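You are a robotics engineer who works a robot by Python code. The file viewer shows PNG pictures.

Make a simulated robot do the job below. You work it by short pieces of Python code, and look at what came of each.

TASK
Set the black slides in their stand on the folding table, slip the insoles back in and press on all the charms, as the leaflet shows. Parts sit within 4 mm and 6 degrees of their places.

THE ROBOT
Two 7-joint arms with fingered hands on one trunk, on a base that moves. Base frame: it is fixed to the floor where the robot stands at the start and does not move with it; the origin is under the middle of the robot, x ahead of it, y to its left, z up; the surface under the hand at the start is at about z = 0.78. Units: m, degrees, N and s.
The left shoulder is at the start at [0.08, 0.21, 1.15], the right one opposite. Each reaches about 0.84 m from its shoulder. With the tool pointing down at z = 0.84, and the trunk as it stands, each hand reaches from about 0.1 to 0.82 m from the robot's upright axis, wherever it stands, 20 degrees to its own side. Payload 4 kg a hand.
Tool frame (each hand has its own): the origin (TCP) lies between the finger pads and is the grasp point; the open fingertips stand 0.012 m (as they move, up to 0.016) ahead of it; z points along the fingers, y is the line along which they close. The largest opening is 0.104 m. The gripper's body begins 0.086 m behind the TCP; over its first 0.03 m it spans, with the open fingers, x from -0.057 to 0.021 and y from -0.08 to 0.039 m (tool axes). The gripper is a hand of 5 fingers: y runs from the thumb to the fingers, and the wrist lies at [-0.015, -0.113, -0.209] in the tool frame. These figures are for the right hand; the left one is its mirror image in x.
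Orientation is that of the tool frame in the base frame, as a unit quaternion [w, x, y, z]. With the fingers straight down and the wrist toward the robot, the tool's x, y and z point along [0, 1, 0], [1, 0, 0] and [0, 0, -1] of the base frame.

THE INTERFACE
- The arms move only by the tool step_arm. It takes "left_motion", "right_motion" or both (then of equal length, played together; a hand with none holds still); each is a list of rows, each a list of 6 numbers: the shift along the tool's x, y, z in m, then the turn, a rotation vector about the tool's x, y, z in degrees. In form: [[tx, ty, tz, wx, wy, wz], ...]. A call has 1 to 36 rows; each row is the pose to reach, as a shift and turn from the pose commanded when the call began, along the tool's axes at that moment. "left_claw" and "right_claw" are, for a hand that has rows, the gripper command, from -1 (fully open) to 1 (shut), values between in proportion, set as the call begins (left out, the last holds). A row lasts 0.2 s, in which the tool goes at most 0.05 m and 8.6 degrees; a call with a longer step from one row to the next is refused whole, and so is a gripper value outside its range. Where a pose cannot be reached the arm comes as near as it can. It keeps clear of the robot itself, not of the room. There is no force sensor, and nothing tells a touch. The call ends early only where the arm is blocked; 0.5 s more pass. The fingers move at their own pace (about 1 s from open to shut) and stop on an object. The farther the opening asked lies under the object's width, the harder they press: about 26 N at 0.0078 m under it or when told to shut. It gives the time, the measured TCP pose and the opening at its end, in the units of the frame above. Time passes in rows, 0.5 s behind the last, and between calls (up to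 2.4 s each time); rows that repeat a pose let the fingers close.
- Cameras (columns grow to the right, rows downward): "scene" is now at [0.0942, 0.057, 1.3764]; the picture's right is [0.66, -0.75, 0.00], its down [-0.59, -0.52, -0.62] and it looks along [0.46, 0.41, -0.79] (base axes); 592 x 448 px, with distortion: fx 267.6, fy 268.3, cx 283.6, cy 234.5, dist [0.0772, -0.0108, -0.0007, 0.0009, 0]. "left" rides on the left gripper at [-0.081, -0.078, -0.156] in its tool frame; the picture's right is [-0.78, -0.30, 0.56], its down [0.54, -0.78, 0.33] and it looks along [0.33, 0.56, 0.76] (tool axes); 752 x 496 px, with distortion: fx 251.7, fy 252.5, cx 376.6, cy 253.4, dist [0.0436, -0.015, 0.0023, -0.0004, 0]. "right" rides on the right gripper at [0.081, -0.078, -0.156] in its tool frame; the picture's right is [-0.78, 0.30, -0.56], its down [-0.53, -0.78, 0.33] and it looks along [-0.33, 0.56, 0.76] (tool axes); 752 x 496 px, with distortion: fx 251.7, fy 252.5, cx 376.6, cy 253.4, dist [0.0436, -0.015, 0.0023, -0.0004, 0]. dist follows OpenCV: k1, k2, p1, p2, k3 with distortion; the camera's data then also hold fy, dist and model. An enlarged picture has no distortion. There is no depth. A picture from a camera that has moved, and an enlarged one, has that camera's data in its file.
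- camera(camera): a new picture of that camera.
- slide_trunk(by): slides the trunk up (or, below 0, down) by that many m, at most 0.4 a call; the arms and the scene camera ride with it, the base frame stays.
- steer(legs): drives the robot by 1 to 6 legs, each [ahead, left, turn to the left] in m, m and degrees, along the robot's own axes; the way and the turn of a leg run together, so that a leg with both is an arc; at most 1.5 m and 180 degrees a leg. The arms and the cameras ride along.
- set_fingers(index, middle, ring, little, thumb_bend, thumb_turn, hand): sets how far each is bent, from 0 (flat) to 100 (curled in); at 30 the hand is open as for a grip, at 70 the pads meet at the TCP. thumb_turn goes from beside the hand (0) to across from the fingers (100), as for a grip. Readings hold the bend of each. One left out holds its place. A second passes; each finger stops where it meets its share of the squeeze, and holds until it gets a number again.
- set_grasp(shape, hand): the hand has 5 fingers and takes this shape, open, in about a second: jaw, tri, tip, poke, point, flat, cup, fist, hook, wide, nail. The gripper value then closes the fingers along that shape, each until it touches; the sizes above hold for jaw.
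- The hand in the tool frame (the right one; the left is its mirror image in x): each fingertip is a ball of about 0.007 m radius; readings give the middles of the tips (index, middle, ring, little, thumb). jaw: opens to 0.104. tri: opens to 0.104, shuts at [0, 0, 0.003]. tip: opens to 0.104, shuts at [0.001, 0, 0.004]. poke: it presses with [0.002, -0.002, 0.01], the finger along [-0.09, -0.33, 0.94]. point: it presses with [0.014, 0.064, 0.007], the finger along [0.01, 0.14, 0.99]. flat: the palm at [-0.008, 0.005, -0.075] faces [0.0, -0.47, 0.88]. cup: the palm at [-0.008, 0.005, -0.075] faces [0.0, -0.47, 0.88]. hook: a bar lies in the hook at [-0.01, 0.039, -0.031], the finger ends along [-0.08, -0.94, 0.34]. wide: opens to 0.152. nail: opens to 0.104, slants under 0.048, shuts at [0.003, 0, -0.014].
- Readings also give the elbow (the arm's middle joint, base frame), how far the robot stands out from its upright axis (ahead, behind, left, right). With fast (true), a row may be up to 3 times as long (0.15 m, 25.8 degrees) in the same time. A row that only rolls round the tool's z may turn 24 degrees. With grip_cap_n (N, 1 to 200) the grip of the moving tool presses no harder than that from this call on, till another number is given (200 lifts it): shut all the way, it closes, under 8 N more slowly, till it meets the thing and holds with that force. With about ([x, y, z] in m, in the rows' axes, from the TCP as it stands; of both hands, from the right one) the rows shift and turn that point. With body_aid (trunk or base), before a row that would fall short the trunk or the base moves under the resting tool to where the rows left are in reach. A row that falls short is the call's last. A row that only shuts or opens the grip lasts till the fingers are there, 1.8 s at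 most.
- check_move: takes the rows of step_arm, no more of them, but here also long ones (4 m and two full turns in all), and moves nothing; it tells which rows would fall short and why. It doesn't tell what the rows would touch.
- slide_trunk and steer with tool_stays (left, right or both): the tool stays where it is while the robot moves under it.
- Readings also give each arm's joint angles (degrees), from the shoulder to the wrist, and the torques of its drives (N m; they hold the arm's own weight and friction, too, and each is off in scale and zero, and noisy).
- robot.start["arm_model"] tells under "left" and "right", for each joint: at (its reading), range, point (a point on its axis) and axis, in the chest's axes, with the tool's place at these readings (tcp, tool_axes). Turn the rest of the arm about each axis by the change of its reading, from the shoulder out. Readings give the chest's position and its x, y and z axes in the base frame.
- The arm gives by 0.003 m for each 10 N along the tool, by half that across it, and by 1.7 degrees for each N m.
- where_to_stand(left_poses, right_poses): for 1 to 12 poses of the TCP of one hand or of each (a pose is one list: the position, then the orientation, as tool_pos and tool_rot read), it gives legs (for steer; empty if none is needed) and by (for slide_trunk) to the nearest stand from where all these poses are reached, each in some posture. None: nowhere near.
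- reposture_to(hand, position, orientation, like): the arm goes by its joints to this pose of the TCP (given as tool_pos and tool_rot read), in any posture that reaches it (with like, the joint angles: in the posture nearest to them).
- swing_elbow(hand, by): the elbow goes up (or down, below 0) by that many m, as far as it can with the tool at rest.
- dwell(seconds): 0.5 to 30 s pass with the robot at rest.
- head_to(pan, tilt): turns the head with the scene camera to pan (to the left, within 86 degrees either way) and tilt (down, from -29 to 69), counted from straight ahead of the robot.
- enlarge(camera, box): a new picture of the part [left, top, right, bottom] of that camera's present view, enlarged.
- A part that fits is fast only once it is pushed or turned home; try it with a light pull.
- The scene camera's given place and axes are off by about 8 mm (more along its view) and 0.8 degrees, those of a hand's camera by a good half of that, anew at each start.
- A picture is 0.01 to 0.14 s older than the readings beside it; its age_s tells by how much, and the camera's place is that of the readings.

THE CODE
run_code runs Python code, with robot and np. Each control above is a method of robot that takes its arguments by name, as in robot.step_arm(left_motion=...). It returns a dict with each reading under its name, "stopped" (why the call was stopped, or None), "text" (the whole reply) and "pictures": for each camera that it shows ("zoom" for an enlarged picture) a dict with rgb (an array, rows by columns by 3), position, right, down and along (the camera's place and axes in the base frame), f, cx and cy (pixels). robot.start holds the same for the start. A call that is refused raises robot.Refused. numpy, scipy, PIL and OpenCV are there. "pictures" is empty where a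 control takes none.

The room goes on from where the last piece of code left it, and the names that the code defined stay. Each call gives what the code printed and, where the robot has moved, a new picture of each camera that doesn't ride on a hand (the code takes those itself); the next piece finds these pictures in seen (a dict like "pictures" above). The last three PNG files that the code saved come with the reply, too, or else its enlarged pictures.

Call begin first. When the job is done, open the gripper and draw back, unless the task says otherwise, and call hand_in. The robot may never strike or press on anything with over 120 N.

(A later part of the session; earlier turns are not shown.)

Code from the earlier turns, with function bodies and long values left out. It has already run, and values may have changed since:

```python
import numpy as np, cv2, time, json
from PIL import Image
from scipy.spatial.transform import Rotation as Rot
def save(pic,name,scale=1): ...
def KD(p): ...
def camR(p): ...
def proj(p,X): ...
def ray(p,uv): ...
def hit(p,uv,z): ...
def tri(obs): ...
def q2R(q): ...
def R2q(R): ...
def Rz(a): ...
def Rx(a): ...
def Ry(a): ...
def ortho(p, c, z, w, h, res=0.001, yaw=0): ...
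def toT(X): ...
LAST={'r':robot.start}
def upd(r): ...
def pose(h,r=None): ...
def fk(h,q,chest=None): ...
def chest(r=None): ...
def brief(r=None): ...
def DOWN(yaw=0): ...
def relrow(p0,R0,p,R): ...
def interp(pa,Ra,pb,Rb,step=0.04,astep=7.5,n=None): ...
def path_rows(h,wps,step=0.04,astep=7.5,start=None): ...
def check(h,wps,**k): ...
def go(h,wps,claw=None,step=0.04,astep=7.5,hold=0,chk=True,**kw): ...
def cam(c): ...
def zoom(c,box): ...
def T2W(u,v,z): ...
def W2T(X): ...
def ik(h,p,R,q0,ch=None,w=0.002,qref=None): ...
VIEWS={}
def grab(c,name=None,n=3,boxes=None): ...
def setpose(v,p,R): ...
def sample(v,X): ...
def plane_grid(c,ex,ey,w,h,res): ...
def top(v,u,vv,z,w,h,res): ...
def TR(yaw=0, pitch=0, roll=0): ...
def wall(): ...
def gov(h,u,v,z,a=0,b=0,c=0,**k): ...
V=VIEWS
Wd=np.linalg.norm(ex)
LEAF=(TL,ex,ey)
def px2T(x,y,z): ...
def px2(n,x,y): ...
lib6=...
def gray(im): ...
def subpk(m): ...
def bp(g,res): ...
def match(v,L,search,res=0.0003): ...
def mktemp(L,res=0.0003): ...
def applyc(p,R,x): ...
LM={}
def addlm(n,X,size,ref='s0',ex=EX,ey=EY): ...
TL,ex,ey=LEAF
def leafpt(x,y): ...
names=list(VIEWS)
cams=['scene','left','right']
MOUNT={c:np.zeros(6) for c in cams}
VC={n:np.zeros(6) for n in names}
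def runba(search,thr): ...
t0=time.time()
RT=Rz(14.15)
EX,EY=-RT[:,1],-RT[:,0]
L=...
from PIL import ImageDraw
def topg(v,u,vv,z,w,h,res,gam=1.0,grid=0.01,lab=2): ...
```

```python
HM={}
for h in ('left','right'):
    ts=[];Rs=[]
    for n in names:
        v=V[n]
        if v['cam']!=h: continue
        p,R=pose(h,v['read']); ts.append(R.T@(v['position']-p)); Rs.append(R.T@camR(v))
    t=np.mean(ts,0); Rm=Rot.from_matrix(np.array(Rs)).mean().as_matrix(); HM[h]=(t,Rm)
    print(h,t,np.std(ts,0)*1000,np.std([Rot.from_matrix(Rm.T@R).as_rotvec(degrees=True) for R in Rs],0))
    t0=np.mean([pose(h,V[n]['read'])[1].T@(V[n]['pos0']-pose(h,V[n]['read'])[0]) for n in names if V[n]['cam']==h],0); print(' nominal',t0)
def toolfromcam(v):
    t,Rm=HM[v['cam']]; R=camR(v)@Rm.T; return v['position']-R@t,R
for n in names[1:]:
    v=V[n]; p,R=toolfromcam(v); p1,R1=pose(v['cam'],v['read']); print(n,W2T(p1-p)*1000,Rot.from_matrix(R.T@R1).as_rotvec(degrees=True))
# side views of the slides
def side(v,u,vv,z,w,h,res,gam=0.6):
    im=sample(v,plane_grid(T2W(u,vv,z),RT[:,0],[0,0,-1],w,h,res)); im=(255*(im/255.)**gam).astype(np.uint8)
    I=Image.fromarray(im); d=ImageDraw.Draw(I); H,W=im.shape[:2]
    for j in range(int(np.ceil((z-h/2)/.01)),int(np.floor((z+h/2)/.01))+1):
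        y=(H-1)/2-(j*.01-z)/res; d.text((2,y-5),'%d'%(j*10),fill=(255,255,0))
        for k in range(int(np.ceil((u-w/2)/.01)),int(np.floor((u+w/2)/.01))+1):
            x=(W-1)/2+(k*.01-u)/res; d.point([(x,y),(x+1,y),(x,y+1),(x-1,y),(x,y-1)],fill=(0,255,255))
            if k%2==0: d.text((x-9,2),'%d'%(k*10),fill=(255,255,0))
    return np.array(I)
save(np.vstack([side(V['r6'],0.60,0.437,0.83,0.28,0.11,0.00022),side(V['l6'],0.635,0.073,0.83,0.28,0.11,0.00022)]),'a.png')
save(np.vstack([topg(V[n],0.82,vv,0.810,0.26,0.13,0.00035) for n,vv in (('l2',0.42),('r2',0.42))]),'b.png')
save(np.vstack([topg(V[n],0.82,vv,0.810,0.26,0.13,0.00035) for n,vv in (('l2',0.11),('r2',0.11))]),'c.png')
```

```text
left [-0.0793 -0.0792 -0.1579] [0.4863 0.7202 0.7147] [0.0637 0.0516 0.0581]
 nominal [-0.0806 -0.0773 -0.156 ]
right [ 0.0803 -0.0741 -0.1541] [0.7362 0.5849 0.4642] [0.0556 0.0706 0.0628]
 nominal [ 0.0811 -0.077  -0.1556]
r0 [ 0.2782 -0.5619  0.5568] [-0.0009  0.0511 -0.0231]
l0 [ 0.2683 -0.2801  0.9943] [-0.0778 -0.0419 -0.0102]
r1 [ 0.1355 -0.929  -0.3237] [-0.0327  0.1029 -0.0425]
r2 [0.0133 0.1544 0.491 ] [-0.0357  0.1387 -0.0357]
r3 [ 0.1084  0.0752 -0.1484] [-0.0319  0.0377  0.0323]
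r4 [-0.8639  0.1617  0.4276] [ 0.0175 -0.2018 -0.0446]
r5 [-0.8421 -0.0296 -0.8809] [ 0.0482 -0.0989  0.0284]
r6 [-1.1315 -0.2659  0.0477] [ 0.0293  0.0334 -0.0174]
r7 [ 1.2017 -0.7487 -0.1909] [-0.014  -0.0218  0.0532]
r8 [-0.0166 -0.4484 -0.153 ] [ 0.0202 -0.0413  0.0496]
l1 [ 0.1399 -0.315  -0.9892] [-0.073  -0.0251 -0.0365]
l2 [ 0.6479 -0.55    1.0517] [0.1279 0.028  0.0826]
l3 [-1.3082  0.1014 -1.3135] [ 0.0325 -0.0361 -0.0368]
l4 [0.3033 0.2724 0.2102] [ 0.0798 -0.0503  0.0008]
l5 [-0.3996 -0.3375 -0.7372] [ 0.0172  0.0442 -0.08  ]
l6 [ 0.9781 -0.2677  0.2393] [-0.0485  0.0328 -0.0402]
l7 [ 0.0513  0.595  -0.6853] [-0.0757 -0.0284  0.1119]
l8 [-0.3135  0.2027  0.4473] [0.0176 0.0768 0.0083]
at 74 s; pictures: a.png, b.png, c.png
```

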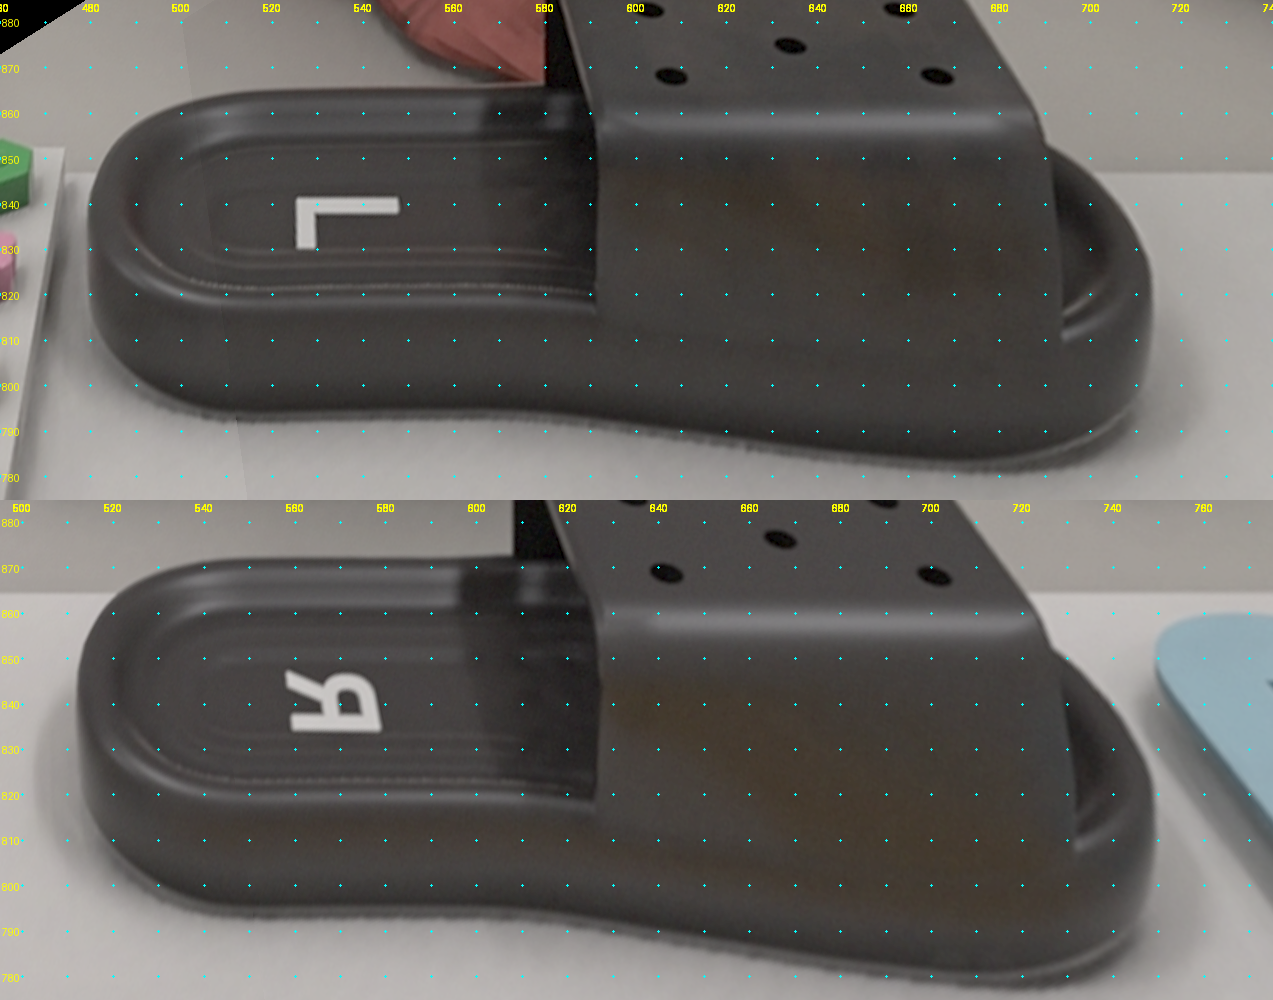

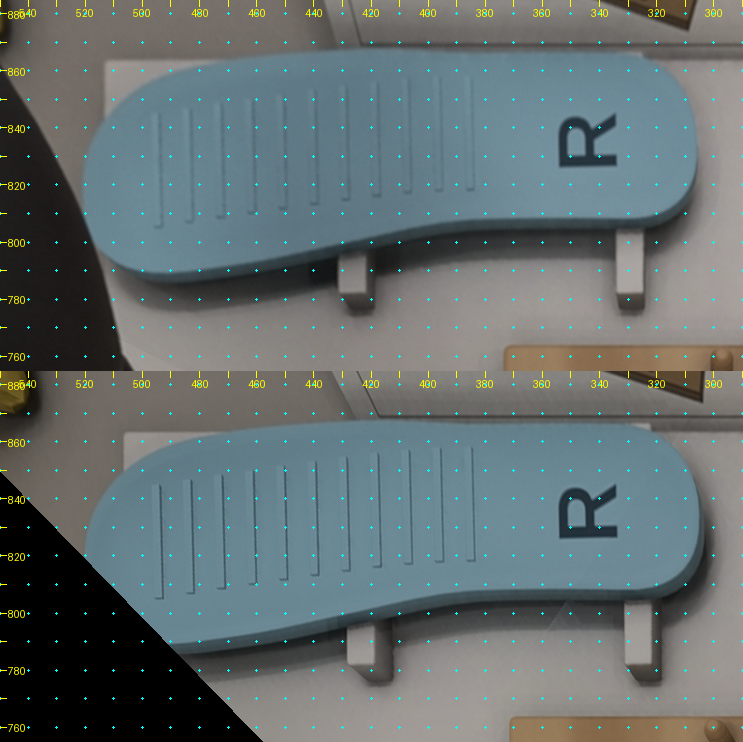

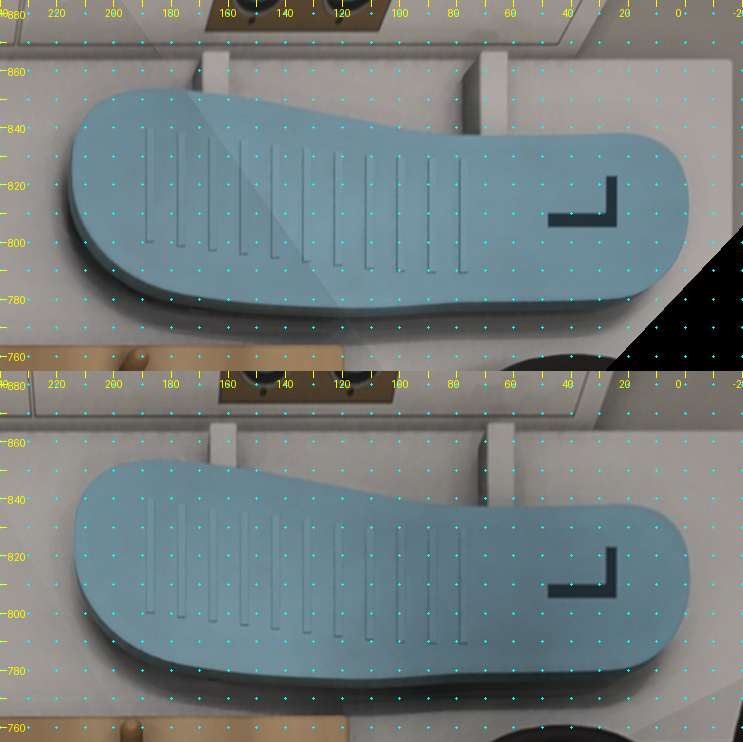

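```python
lib7 = r'''
def circle_fit(v,X,r0,pol=-1,res=0.0001,search=0.004,ex=None,ey=None,chan=None):
    # centre of a dark (pol=-1) disc in a level plane through X
    ex=EX if ex is None else ex; ey=EY if ey is None else ey
    w=2*(r0+search+0.002); im=sample(v,plane_grid(X,ex,ey,w,w,res))
    g=cv2.GaussianBlur(im.astype(np.float32).mean(2) if chan is None else chan(im),(0,0),0.00015/res); N=g.shape[0]; c0=(N-1)/2
    k=int((r0+0.0015)/res); yy,xx=np.mgrid[-k:k+1,-k:k+1]; rr=np.hypot(xx,yy)*res
    T=(pol*np.clip((r0-rr)/0.0003,-1,1)).astype(np.float32)
    m=cv2.matchTemplate(g,T,cv2.TM_CCOEFF_NORMED); i,j,s=subpk(m); c=np.array([i+k,j+k]); rms=9; r=r0/res; inl=np.zeros(1)
    if s>0:
      for it in range(2):
        a=np.linspace(0,2*np.pi,60,endpoint=False); rs=np.arange((r0-0.001)/res,(r0+0.001)/res,0.5)
        P=cv2.remap(g,(c[0]+np.cos(a)[:,None]*rs).astype(np.float32),(c[1]+np.sin(a)[:,None]*rs).astype(np.float32),cv2.INTER_LINEAR)
        G=-pol*np.gradient(P,axis=1); re=rs[np.argmax(G,1)]; wt=np.clip(G.max(1),0,None); wt=np.minimum(wt/ (np.median(wt)+1e-9),1)
        A=np.c_[np.cos(a),np.sin(a),np.ones(len(a))]; ww=wt.copy()
        for _ in range(6):
            x=np.linalg.lstsq(A*ww[:,None],re*ww,rcond=None)[0]; e=(A@x-re)*res; ww=wt/(1+(e/0.00015)**2)
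        c=c+x[:2]; r=x[2]; inl=np.abs(e)<0.0002
    return X+(c[0]-c0)*res*ex+(c[1]-c0)*res*ey, r*res, s, float(inl.mean())
def tri3(L):
    A=np.zeros((3,3)); b=np.zeros(3); Ms=[]
    for o,X in L:
        d=X-o; n=np.linalg.norm(d); d=d/n; M=np.eye(3)-np.outer(d,d); A+=M/n**2; b+=M@o/n**2; Ms.append((M,o))
    X=np.linalg.solve(A,b); return X,np.array([np.linalg.norm(M@(X-o)) for M,o in Ms])
'''
open('lib7.py','w').write(lib7); exec(lib7)
HP=np.array([[0.030,0.028],[0.030,0],[0.030,-0.028],[0,0.0155],[0,-0.0155],[-0.030,0.028],[-0.030,0],[-0.030,-0.028]])
H0={}
for s in 'LR':
    c=W2T(LM['ho'+s]['X']); out=[]
    for d in HP:
        X=T2W(c[0]+d[0],c[1]+d[1],0.8623); L=[];rs=[]
        for n in names:
            Y,r,sc,inl=circle_fit(V[n],X,0.0035)
            if sc>0.7 and inl>0.7: L.append((V[n]['position'],Y)); rs.append(r)
        Y,e=tri3(L); out.append(W2T(Y)); print(s,W2T(Y)*1000,len(L),round(np.median(rs)*1000,2),round(e.max()*1000,2))
    H0[s]=np.array(out)
save(np.hstack([topg(V[n],0.60,0.47,z,0.13,0.27,0.00028,0.6,grid=0.005,lab=4) for n,z in (('l6',0.815),('l6',0.80),('l7',0.80))]),'a.png')
```

```text
L [669.6721 503.4094 862.1146] 10 3.65 0.17
L [669.6729 475.5048 862.1029] 11 3.65 0.17
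L [669.5938 447.5043 862.1578] 13 3.66 0.13
L [639.6854 490.9359 862.111 ] 11 3.64 0.09
L [639.6971 460.0118 862.1169] 12 3.65 0.14
L [609.75   503.4513 862.0765] 10 3.65 0.07
L [609.7459 475.5065 862.074 ] 9 3.65 0.1
L [609.7344 447.5405 862.1387] 11 3.64 0.1
R [704.5303  64.4303 862.5494] 12 3.66 0.11
R [704.9842  36.5011 862.5878] 13 3.68 0.14
R [705.4448   8.5584 862.6303] 7 3.68 0.08
R [674.7941  51.4545 862.5827] 13 3.67 0.11
R [675.3261  20.5081 862.596 ] 14 3.68 0.11
R [644.6593  63.4121 862.5548] 14 3.7 0.08
R [645.1097  35.4938 862.6132] 14 3.69 0.1
R [645.5735   7.5371 862.6045] 13 3.69 0.14
at 74 s; pictures: a.png
```

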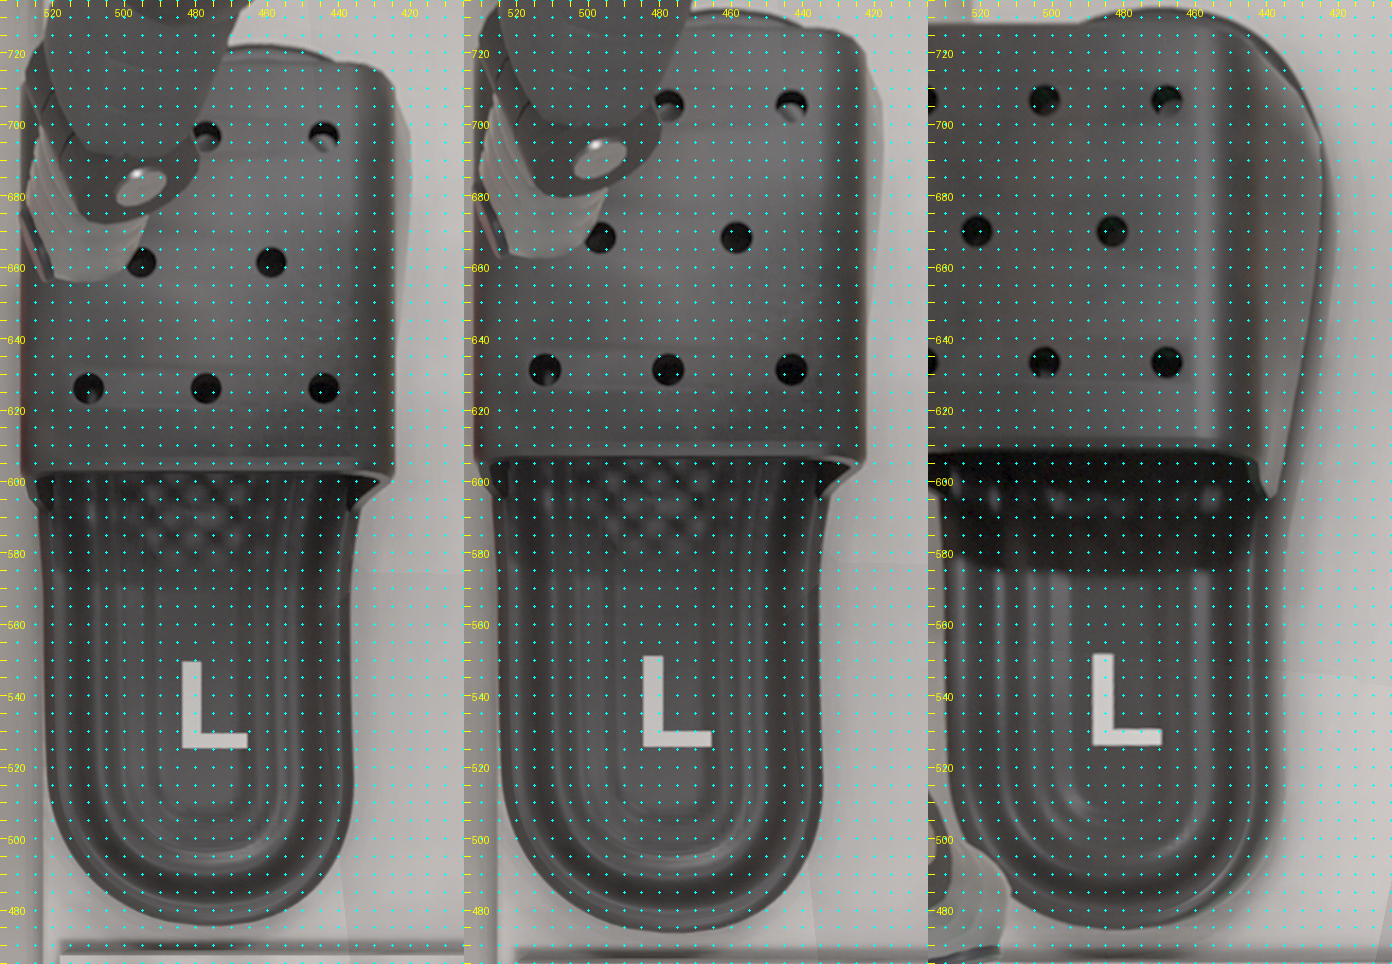

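```python
def fing(h):
    r=LAST['r']; print(h,r[h+'_shape'],r[h+'_opening'],r[h+'_bend'],np.array(r[h+'_fingertips']).ravel()*1000)
def claw(h,c,n=1,**k):
    return upd(robot.step_arm(**{h+'_motion':[[0]*6]*n,h+'_claw':c},**k))
ims=[]
for sh in ['tri','tip','nail','jaw']:
    upd(robot.set_grasp(shape=sh,hand='left')); fing('left')
    for c in (-0.3,0.4,0.62):
        claw('left',c); fing('left')
    uv=proj(cam('left'),pose('left')[0]); ims.append(zoom('left',[uv[0]-110,uv[1]-85,uv[0]+110,uv[1]+60])['rgb'][:490])
claw('left',-1)
save(np.vstack([np.hstack(ims[:2]),np.hstack(ims[2:])]),'a.png')
print(uv)
```

```text
left tri 0.102 [31.0, 30.0, 93.0, 92.0, 30.0, 97.0] [ -7.5  58.4   2.9   8.3  58.8   3.8  24.7  -6.5 -52.6  35.9  -9.3 -55.4  -0.1 -59.    1.9]
left tri 0.0667 [44.0, 44.0, 95.0, 96.0, 45.0, 99.0] [ -8.4  39.5   3.3   9.9  41.4   3.6  24.3  -6.8 -54.9  35.8  -8.8 -61.9   0.5 -41.1   2.5]
left tri 0.0306 [58.0, 58.0, 95.0, 96.0, 58.0, 100.0] [ -9.9  22.7   4.2   9.5  21.3   4.   25.   -6.5 -56.1  35.8  -8.8 -61.9  -0.4 -23.    3.2]
left tri 0.019 [67.0, 67.0, 96.0, 98.0, 64.0, 100.0] [ -8.2  13.3   3.3   9.7  13.4   1.8  24.3  -7.  -56.3  35.4  -7.6 -63.4  -1.  -11.1   1.7]
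left tip 0.1006 [32.0, 91.0, 95.0, 96.0, 33.0, 97.0] [ -0.9  55.7   2.7   8.1  -5.1 -44.5  24.4  -6.7 -56.   36.7  -7.6 -63.    0.3 -59.    2.4]
left tip 0.0674 [44.0, 93.0, 95.0, 96.0, 44.0, 100.0] [ -0.3  40.9   4.1   8.7  -3.9 -46.2  24.4  -6.7 -56.   36.   -7.9 -61.7  -0.3 -40.4   3.2]
left tip 0.0297 [60.0, 93.0, 95.0, 96.0, 58.0, 100.0] [ -0.3  20.7   3.5   9.   -3.6 -47.3  24.4  -6.7 -56.   36.   -7.9 -61.7  -0.2 -20.8   2.9]
left tip 0.0201 [63.0, 93.0, 95.0, 96.0, 62.0, 100.0] [ -2.3  15.9   4.5   9.   -3.5 -48.   24.4  -6.7 -56.   36.   -7.9 -61.7   0.6 -17.7   2.3]
left nail 0.0886 [32.0, 93.0, 95.0, 96.0, 36.0, 98.0] [  0.4  57.9   2.4   9.   -3.5 -48.   24.4  -6.7 -56.   36.   -7.9 -61.7  -0.7 -59.3   0.5]
left nail 0.0692 [49.0, 93.0, 96.0, 97.0, 43.0, 100.0] [  0.1  36.1   1.3   9.2  -4.2 -47.6  24.4  -6.7 -56.   37.5  -7.8 -63.   -1.4 -35.2   1.4]
left nail 0.032 [70.0, 93.0, 95.0, 96.0, 50.0, 100.0] [ -2.2  23.5 -14.4   9.1  -4.8 -46.5  23.8  -6.8 -55.1  36.5  -8.2 -61.9  -1.9 -23.2 -15.5]
left nail 0.0187 [72.0, 93.0, 95.0, 96.0, 50.0, 100.0] [ -3.3  16.3 -12.9   9.1  -4.8 -46.5  24.1  -7.5 -55.3  36.5  -8.2 -61.9  -2.4 -16.9 -15.4]
left jaw 0.0942 [32.0, 34.0, 36.0, 42.0, 34.0, 97.0] [ -5.7  55.7   4.   10.2  52.6   4.   26.6  50.8   1.6  43.   46.6 -14.1  -0.7 -57.9   3. ]
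left jaw 0.0677 [45.0, 43.0, 44.0, 44.0, 44.0, 99.0] [ -6.   39.1   4.5  11.6  43.    3.9  27.3  42.2  -0.2  42.9  44.  -12.4   0.2 -39.8   2.5]
left jaw 0.0299 [58.0, 58.0, 58.0, 58.0, 59.0, 100.0] [ -5.7  21.9   3.3  11.2  22.3   3.3  27.1  22.8   0.7  43.4  26.  -12.   -0.1 -23.8   3.1]
left jaw 0.0199 [63.0, 62.0, 62.0, 62.0, 62.0, 100.0] [ -6.1  17.6   4.1  10.6  17.7   3.8  26.8  18.2   0.5  42.2  18.4 -11.6  -0.4 -17.    2.5]
[378.6118 298.7139]
at 94 s; pictures: scene, a.png
```

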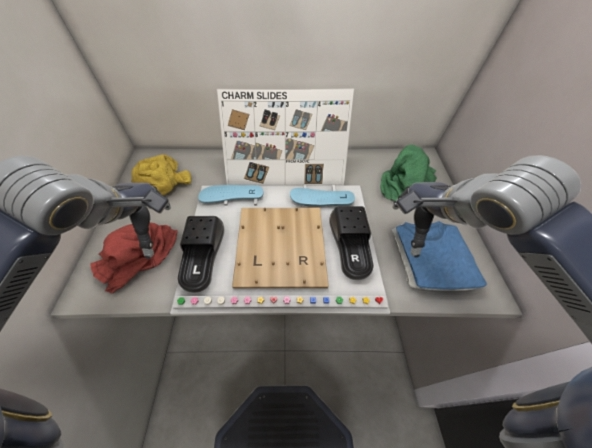

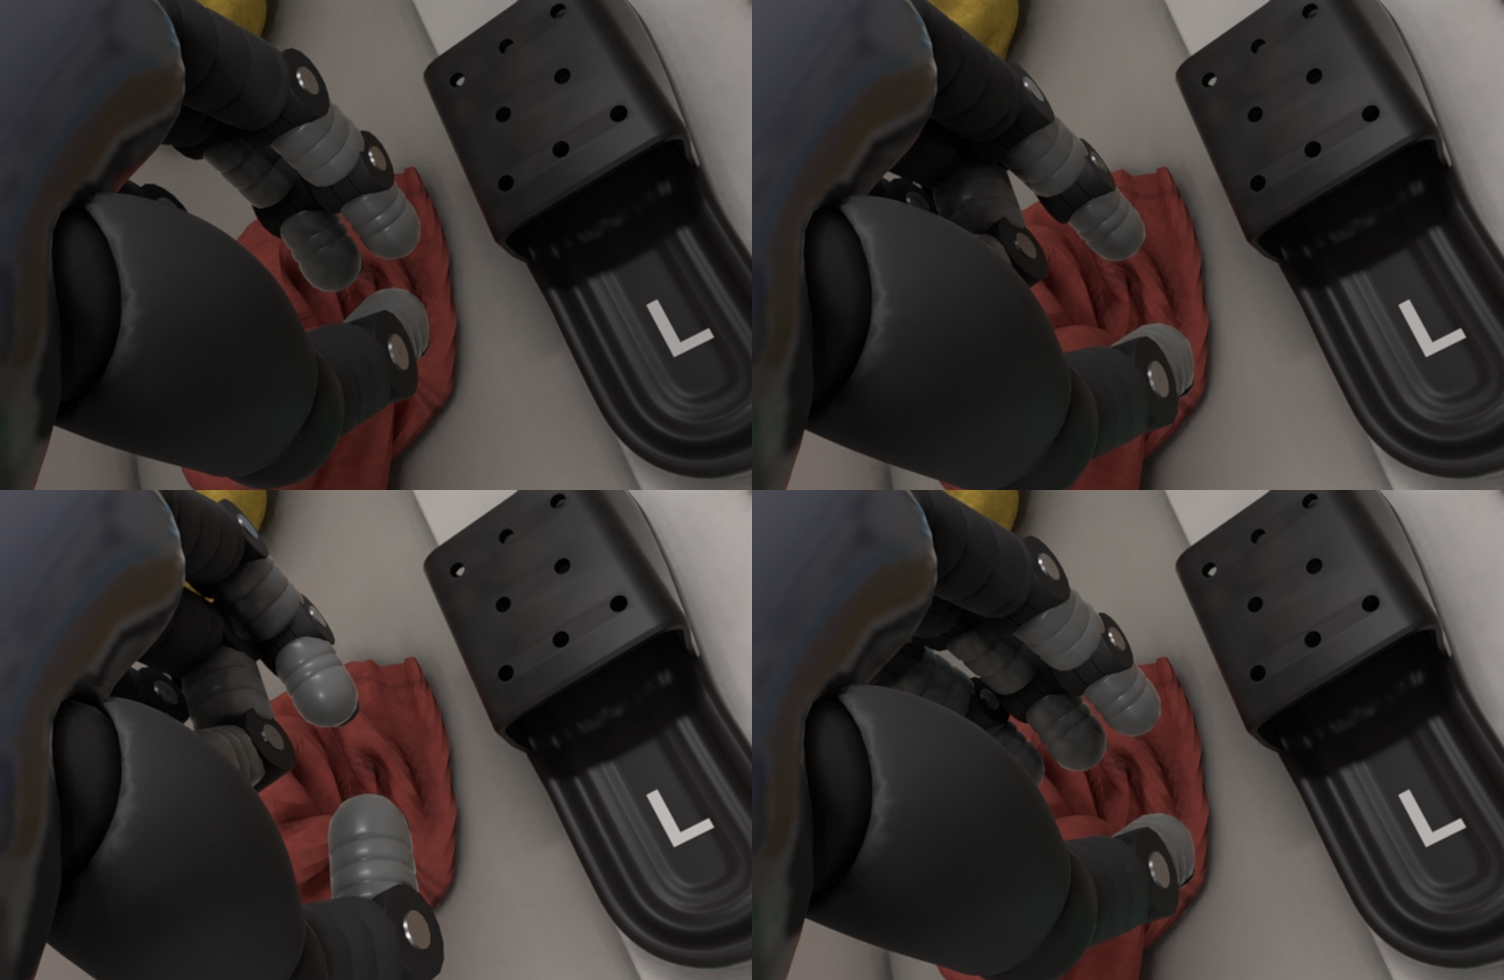

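```python
lib8 = r'''
def boxat(v,X,mag=6):
    uv=proj(v,X); H,W=v['rgb'].shape[:2]; bw,bh=W/mag,H/mag
    x=np.clip(uv[0]-bw/2,0,W-bw); y=np.clip(uv[1]-bh/2,0,H-bh); return [x,y,x+bw,y+bh]
def snap(c,pts=(),mag=3,name=None):
    v=dict(cam(c)); v['cam']=c; v['tiles']=[]; v['read']={k:x for k,x in LAST['r'].items() if k not in('pictures','text')}
    v['pos0']=np.array(v['position']); v['R0']=camR(v)
    p,R=applyc(v['pos0'],v['R0'],MOUNT[c])
    if c!='scene':
        tp,tR=pose(c); t,Rm=HM[c]; p=0.55*p+0.45*(tp+R@Rm.T@t)
    setpose(v,p,R)
    for X in pts: addzoom(v,X,mag)
    if name: VIEWS[name]=v
    return v
def addzoom(v,X,mag=3):
    z=zoom(v['cam'],boxat(v,X,mag)); v['tiles'].append(z); setpose(v,v['position'],camR(v)); return z
def settle(h,p,R,tol=0.0012,n=3):
    for i in range(n):
        p0,R0=pose(h); ea=np.linalg.norm(Rot.from_matrix(R0.T@R).as_rotvec(degrees=True))
        if np.linalg.norm(p0-p)<tol and ea<0.5: break
        upd(robot.step_arm(**{h+'_motion':path_rows(h,[(p,R)],step=0.004)}))
    p0,R0=pose(h); return W2T(p0-p)*1000
def rel(h,d,n=1,rot=None,about=None,hold=0,**k):
    # d in table axes, rot = rotation vector in table axes (deg)
    p,R=pose(h); dt=R.T@(RT@np.asarray(d,float)); rv=np.zeros(3) if rot is None else R.T@(RT@np.asarray(rot,float))
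    rows=[[float(x) for x in np.r_[dt,rv]*(i+1)/n] for i in range(n)]; rows+=[rows[-1]]*hold
    a={h+'_motion':rows}
    if about is not None: a['about']=[float(x) for x in R.T@(np.asarray(about)-p)]
    if 'claw' in k: a[h+'_claw']=k.pop('claw')
    r=upd(robot.step_arm(**a,**k))
    if r['stopped']: print('STOPPED',r['stopped'])
    return r
def tp(h):
    p,R=pose(h); e=Rot.from_matrix(RT.T@R@DOWN(0).T).as_euler('ZYX',degrees=True)
    return '%s T=%s ypr=%s open=%.1f'%(h,np.round(W2T(p)*1000,1),np.round(e*[1,-1,1],1),LAST['r'][h+'_opening']*1000)
def wall():
    r=LAST['r']; o=r['stands out']; b=W2T([r['robot x, y, heading'][0],r['robot x, y, heading'][1],0])
    return round(float(0.826-b[1]-o[2]),3),round(float(b[1]-o[3]+0.364),3)
'''
open('lib8.py','w').write(lib8); exec(lib8)
upd(robot.set_grasp(shape='tri',hand='left'))
q=LAST['r']['left_joint angles']
for P,Rr in [(T2W(0.622,0.4755,0.92),TR(-90)),(T2W(0.622,0.4755,0.846),TR(-90)),(T2W(0.651,0.31,0.858),TR(-90))]:
    q,e=ik('left',P,Rr,q,w=0.01); print(q.round(0),round(e,2),W2T(fk('left',q,chest())[2][[3,5]]))
print(check('left',[(T2W(0.622,0.4755,0.93),TR(-90))]))
```

```text
[ 39.  59. -55.  54.  82. -93. -85.] 0.01 [[0.3407 0.6158 1.086 ]
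 [0.6371 0.5889 1.1292]]
[ 36.  55. -56.  45.  80. -86. -93.] 0.0 [[0.3368 0.6003 1.0673]
 [0.6371 0.5889 1.0552]]
[ 16.  57. -56.  44.  80. -76. -78.] 0.0 [[0.3852 0.5305 1.0757]
 [0.6661 0.4234 1.0672]]
every row is in reach
left fingertips at the last pose, as now bent (base frame): [[0.491, 0.56, 0.924], [0.508, 0.559, 0.924], [0.507, 0.627, 0.978], [0.518, 0.632, 0.985], [0.47, 0.672, 0.926]]
at 95 s; pictures: scene
```

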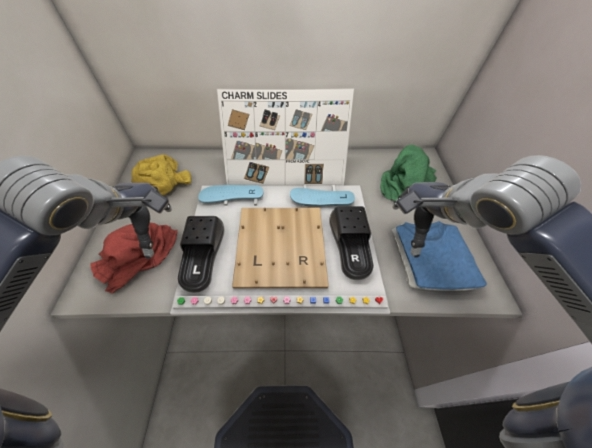

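```python
go('left',[(T2W(0.622,0.4755,0.95),TR(-90)),(T2W(0.622,0.4755,0.885),TR(-90),0.02)],claw=-1,hold=1)
print(settle('left',T2W(0.622,0.4755,0.885),TR(-90)),tp('left'),wall()); fing('left')
v=snap('left',[T2W(0.63,0.4755,0.862)],mag=2)
save(v['tiles'][0],'a.png',1.5); save(v,'b.png',1.5)
```

```text
!! left stopped None err mm [-3.   1.8 -2.8]
[ 0.3216 -0.0066  1.1   ] left T=[622.3 475.5 886.1] ypr=[-90.1  -0.3   0.2] open=102.8 (0.122, 0.062)
left tri 0.1028 [33.0, 30.0, 95.0, 96.0, 30.0, 97.0] [ -7.8  54.3   4.2   8.6  59.4   4.   25.1  -7.3 -54.8  35.3  -9.  -61.7   0.6 -59.9   2. ]
at 101 s; pictures: scene, a.png, b.png
```

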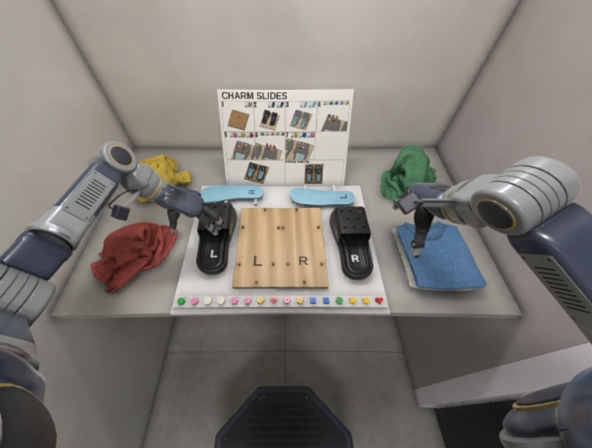

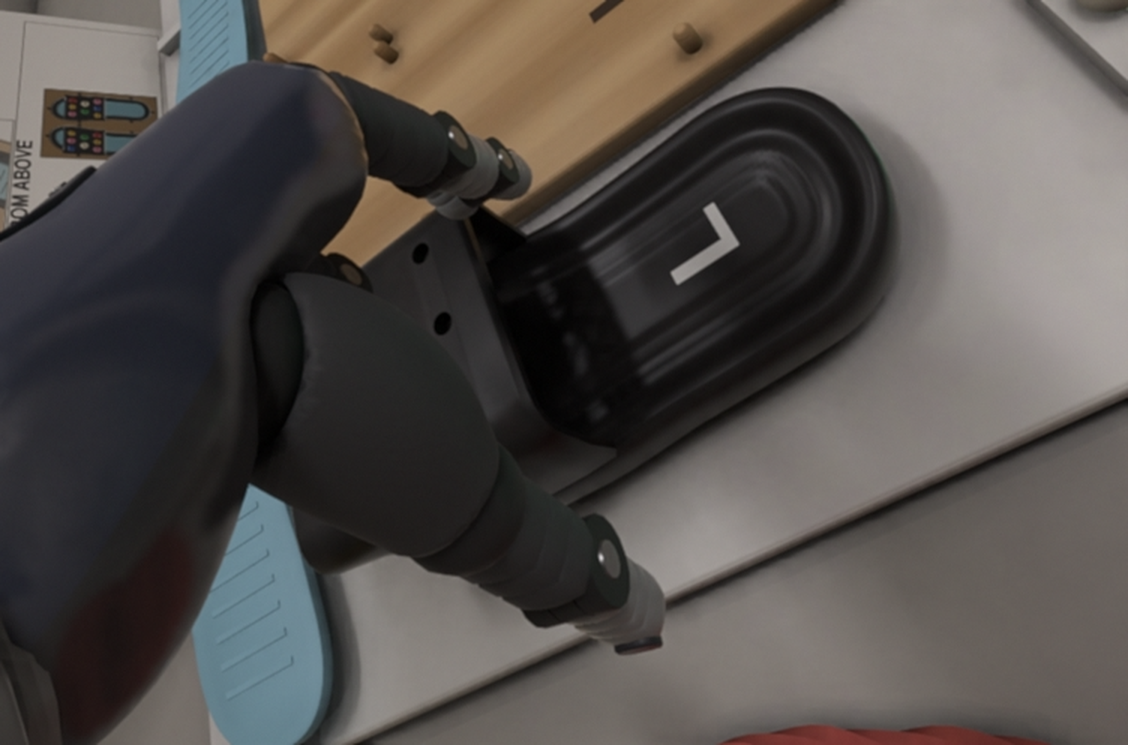

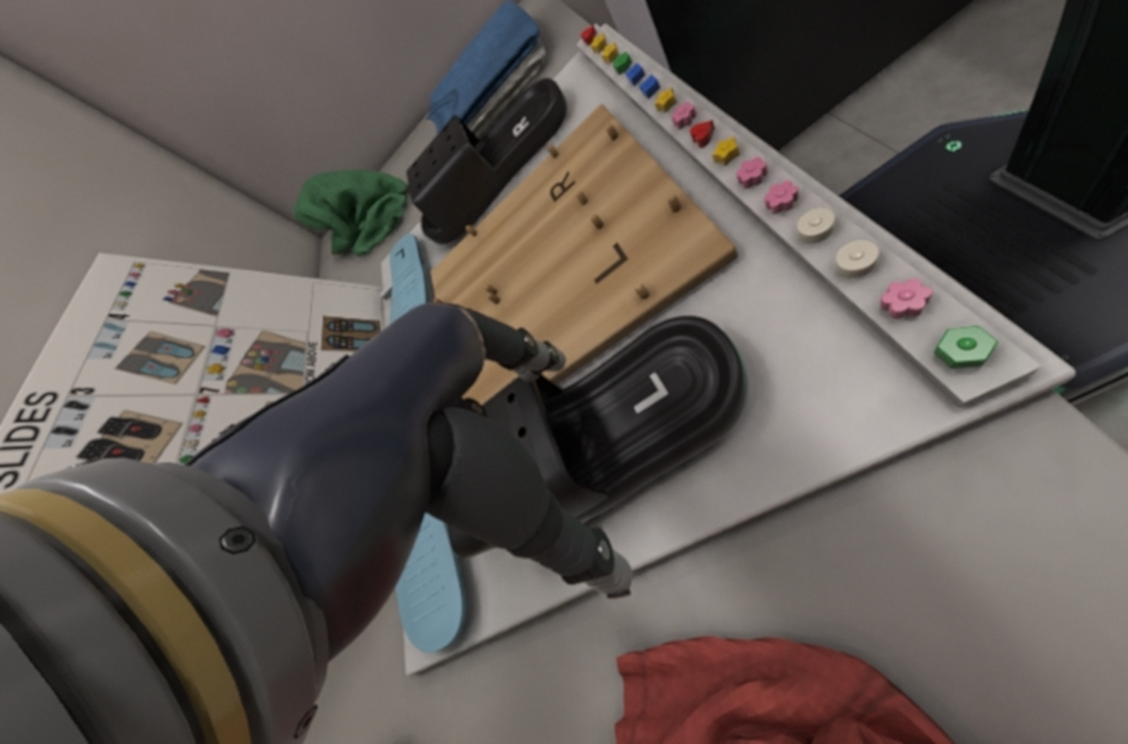

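```python
vprev=v
rel('left',[0,0,0.08],n=4); print(tp('left'))
gov('left',0.55,0.52,0.97,-70,0,0,hold=1)
s=snap('scene',[T2W(0.62,0.45,0.82),T2W(0.62,0.05,0.82),T2W(0.62,0.25,0.82),T2W(0.8,0.25,0.82),T2W(0.46,0.25,0.82)],mag=3)
v=snap('left',[T2W(0.68,0.44,0.862),T2W(0.58,0.44,0.81)],mag=3)
save(np.hstack([topg(V['s0'],0.65,0.42,0.812,0.30,0.48,0.0005,0.7),topg(s,0.65,0.42,0.812,0.30,0.48,0.0005,0.7)]),'a.png')
save(np.hstack([topg(x,0.68,0.44,0.8621,0.16,0.16,0.00025,0.7) for x in (s,v)]),'b.png')
```

```text
left T=[623.4 474.8 963.8] ypr=[-90.1  -0.3   0.2] open=102.8
at 103 s; pictures: scene, a.png, b.png
```

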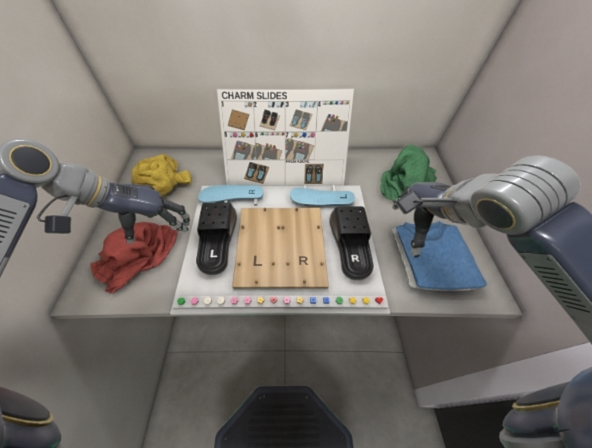

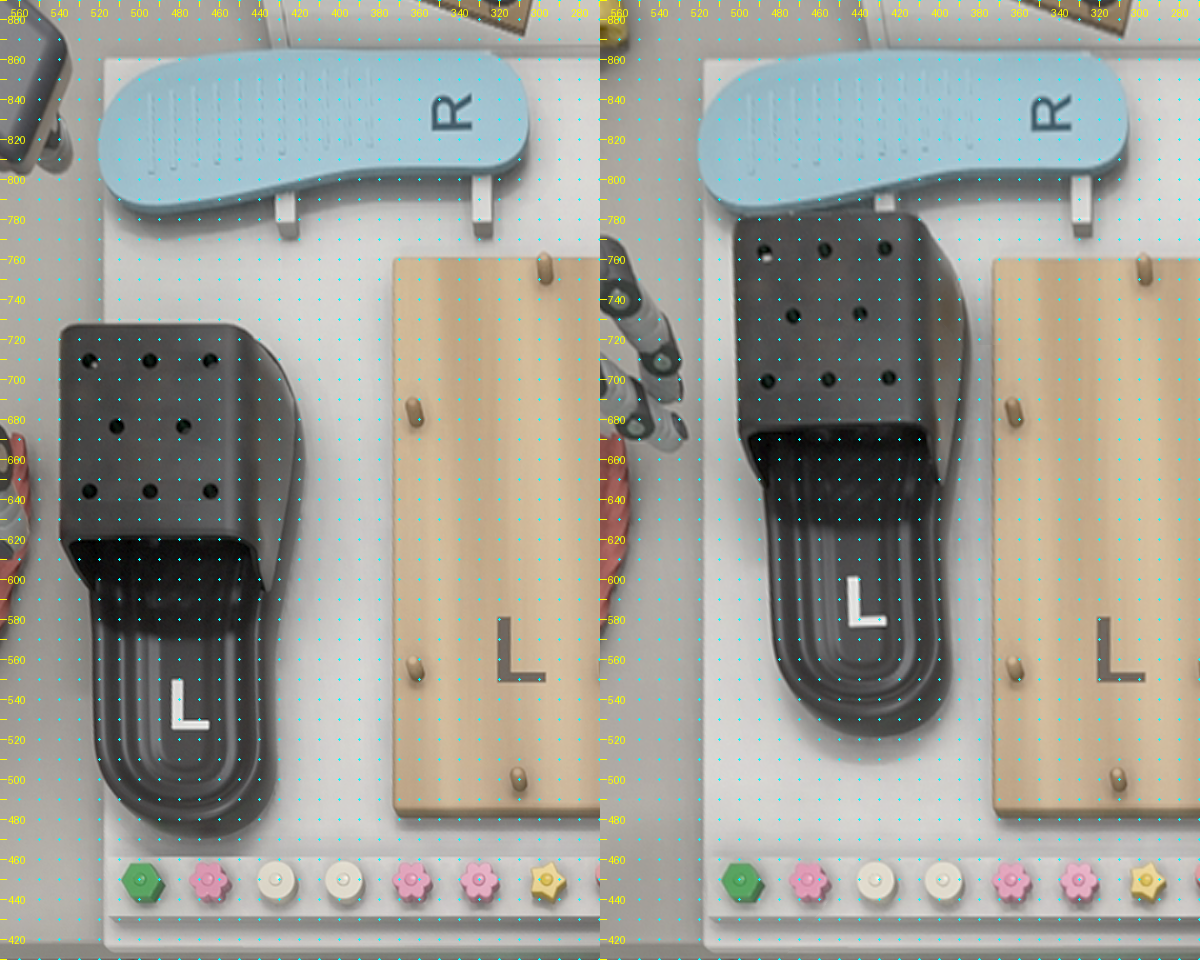

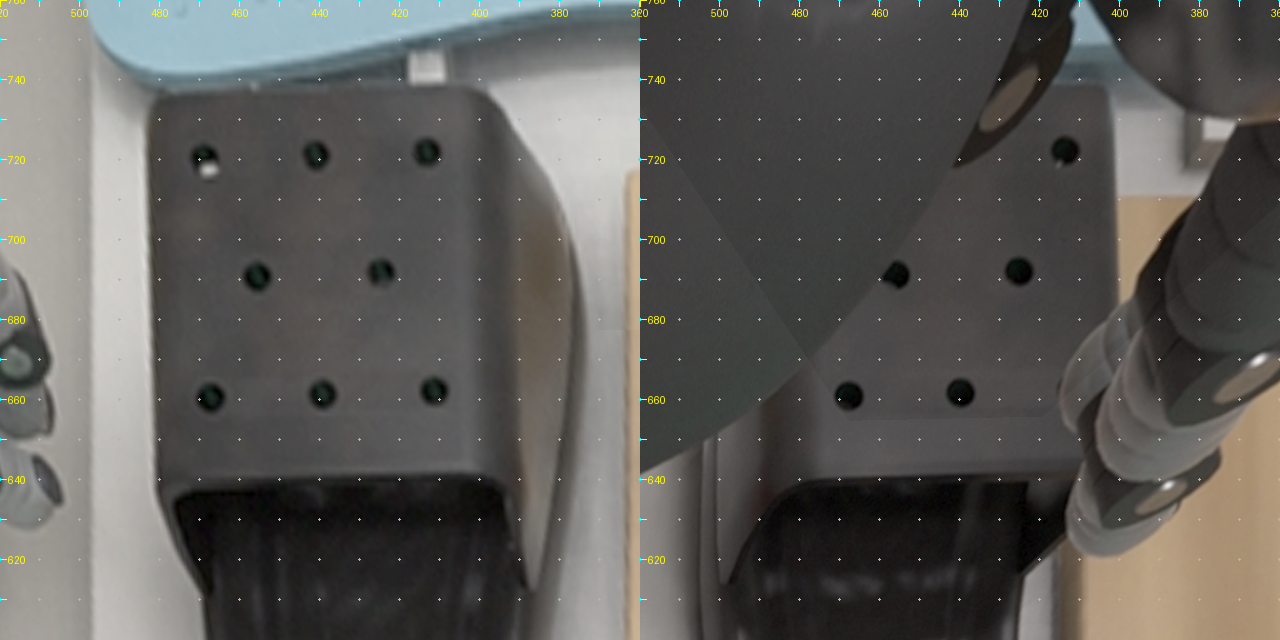

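```python
lib9 = r'''
HP=np.array([[0.030,0.028],[0.030,0],[0.030,-0.028],[0,0.0155],[0,-0.0155],[-0.030,0.028],[-0.030,0],[-0.030,-0.028]])
def holes(c,yaw): return np.array([T2W(*(np.array(c)+Rz(yaw)@np.r_[d,0])) for d in HP])
def fit_slide(views,c,yaw,search=0.006,verbose=True):
    Hs=holes(c,yaw); A=[];B=[]
    for v in views:
        for i,X in enumerate(Hs):
            Y,r,sc,inl=circle_fit(v,X,0.00366,search=search,res=0.00015)
            if sc>0.6 and inl>0.55 and abs(r-0.00366)<0.0004: A.append(HP[i]); B.append(W2T(Y)[:2])
    A=np.array(A);B=np.array(B)
    if len(A)<2: print('few holes',len(A)); return None
    a=A-A.mean(0); b=B-B.mean(0); y=np.degrees(np.arctan2((a[:,0]*b[:,1]-a[:,1]*b[:,0]).sum(),(a*b).sum()))
    R=Rz(y)[:2,:2]; t=B.mean(0)-R@A.mean(0); e=np.linalg.norm(A@R.T+t-B,axis=1)
    if verbose: print('slide',np.round(t*1000,2),'yaw %.2f n=%d maxerr %.2f'%(y,len(A),e.max()*1000))
    return np.r_[t,c[2]],y
'''
open('lib9.py','w').write(lib9); exec(lib9)
fit_slide([s],(0.6915,0.4407,0.8621),1.5); cL,yL=fit_slide([v],(0.6915,0.4407,0.8621),1.5)
g=cL+Rz(yL)@[-0.018,0,0]
go('left',[(T2W(g[0],g[1],0.95),TR(-90+yL)),(T2W(g[0],g[1],0.885),TR(-90+yL),0.015)],claw=-1,hold=1)
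print(settle('left',T2W(g[0],g[1],0.885),TR(-90+yL)),tp('left'),wall()); fing('left')
v=snap('left',[T2W(*cL)],mag=2)
fit_slide([v],cL,yL)
save(v['tiles'][0],'a.png',1.5)
```

```text
slide [691.23 440.22] yaw 1.68 n=6 maxerr 0.16
slide [691.65 440.68] yaw 1.66 n=4 maxerr 0.16
!! left stopped None err mm [ 4.2 -2.2 -0.9]
[-0.3792 -0.2073 -0.1   ] left T=[673.3 440.  884.9] ypr=[-88.5  -0.1   0.1] open=102.8 (0.166, 0.061)
left tri 0.1028 [33.0, 30.0, 95.0, 96.0, 30.0, 97.0] [ -7.8  54.3   4.2   8.6  59.4   4.   25.1  -7.3 -54.8  35.3  -9.  -61.7   0.6 -59.9   2. ]
slide [692.97 440.18] yaw 2.04 n=5 maxerr 0.19
at 107 s; pictures: scene, a.png
```

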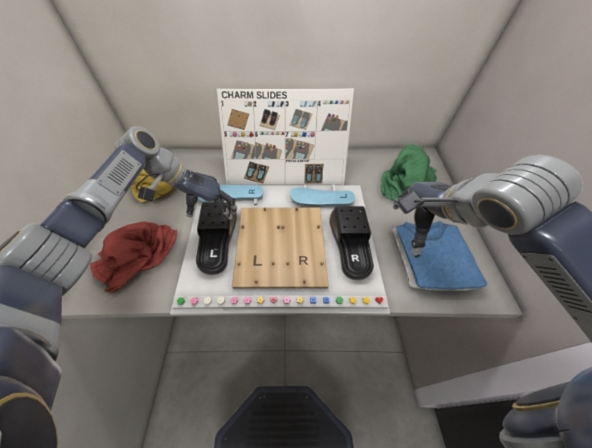

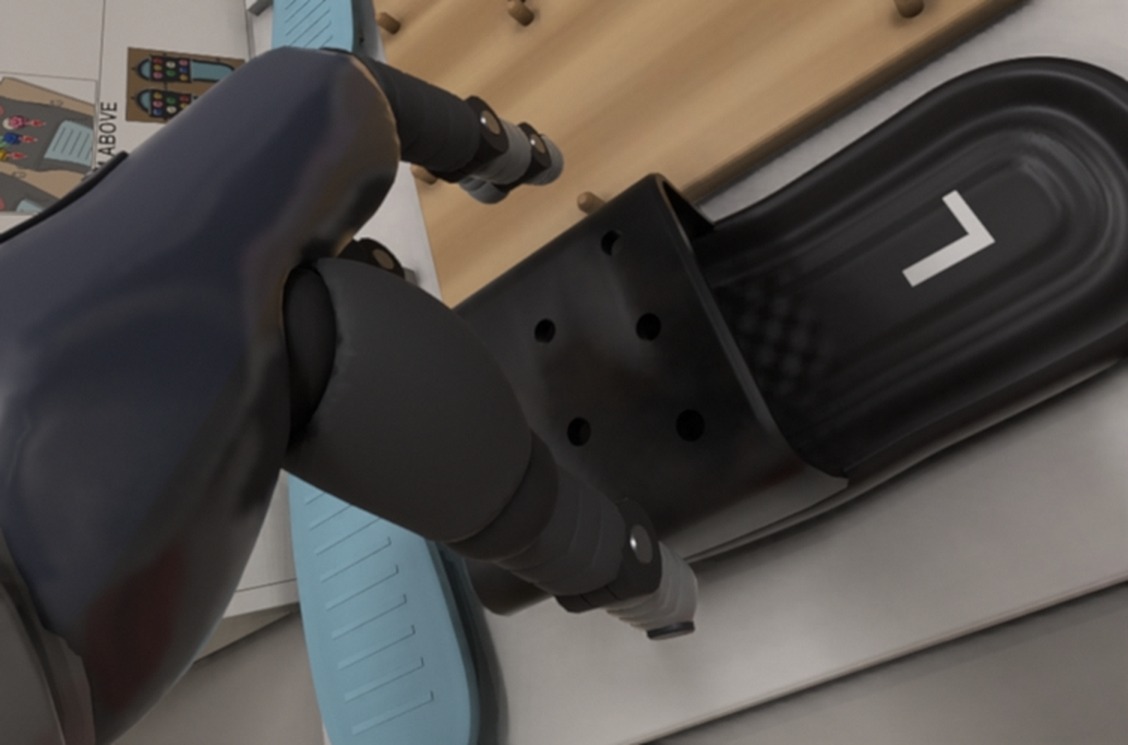

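```python
rel('left',[-0.002,-0.001,-0.039],n=5); print(tp('left')); fing('left')
v=snap('left',[T2W(*cL)],mag=2); fit_slide([v],cL,yL)
claw('left',1,grip_cap_n=20); print(tp('left')); fing('left')
v=snap('left',[T2W(*cL)],mag=2); fit_slide([v],cL,yL)
save(v['tiles'][0],'a.png',1.5)
rel('left',[0,0,0.035],n=5); print(tp('left')); fing('left')
v=snap('left',[T2W(*cL)+[0,0,0.035]],mag=2); fit_slide([v],cL+[0,0,0.035],yL)
save(v['tiles'][0],'b.png',1.5)
```

```text
left T=[672.9 438.7 845.7] ypr=[-88.6  -0.1  -0.6] open=102.8
left tri 0.1028 [31.0, 30.0, 95.0, 96.0, 30.0, 97.0] [ -7.6  57.    2.7   8.6  59.4   4.   25.1  -7.3 -54.8  35.3  -9.  -61.7   0.6 -59.9   2. ]
slide [693.38 439.97] yaw 1.89 n=4 maxerr 0.23
left T=[672.3 439.9 844.7] ypr=[-88.6  -0.2  -0.4] open=94.3
left tri 0.0943 [33.0, 35.0, 97.0, 98.0, 35.0, 98.0] [ -8.9  54.7   5.4   9.1  52.6   3.7  25.2  -7.4 -57.7  35.6  -8.7 -63.8   0.2 -52.3   2.9]
slide [692.81 440.55] yaw 2.05 n=3 maxerr 0.32
left T=[670.4 440.5 878.9] ypr=[-88.6  -0.2  -0.4] open=94.0
left tri 0.094 [33.0, 35.0, 100.0, 100.0, 35.0, 98.0] [ -8.   52.9   6.3   9.1  52.6   3.7  24.7  -4.7 -65.2  36.4  -6.  -69.8   0.2 -52.3   2.9]
slide [690.13 442.19] yaw 1.10 n=4 maxerr 0.51
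at 111 s; pictures: scene, a.png, b.png
```

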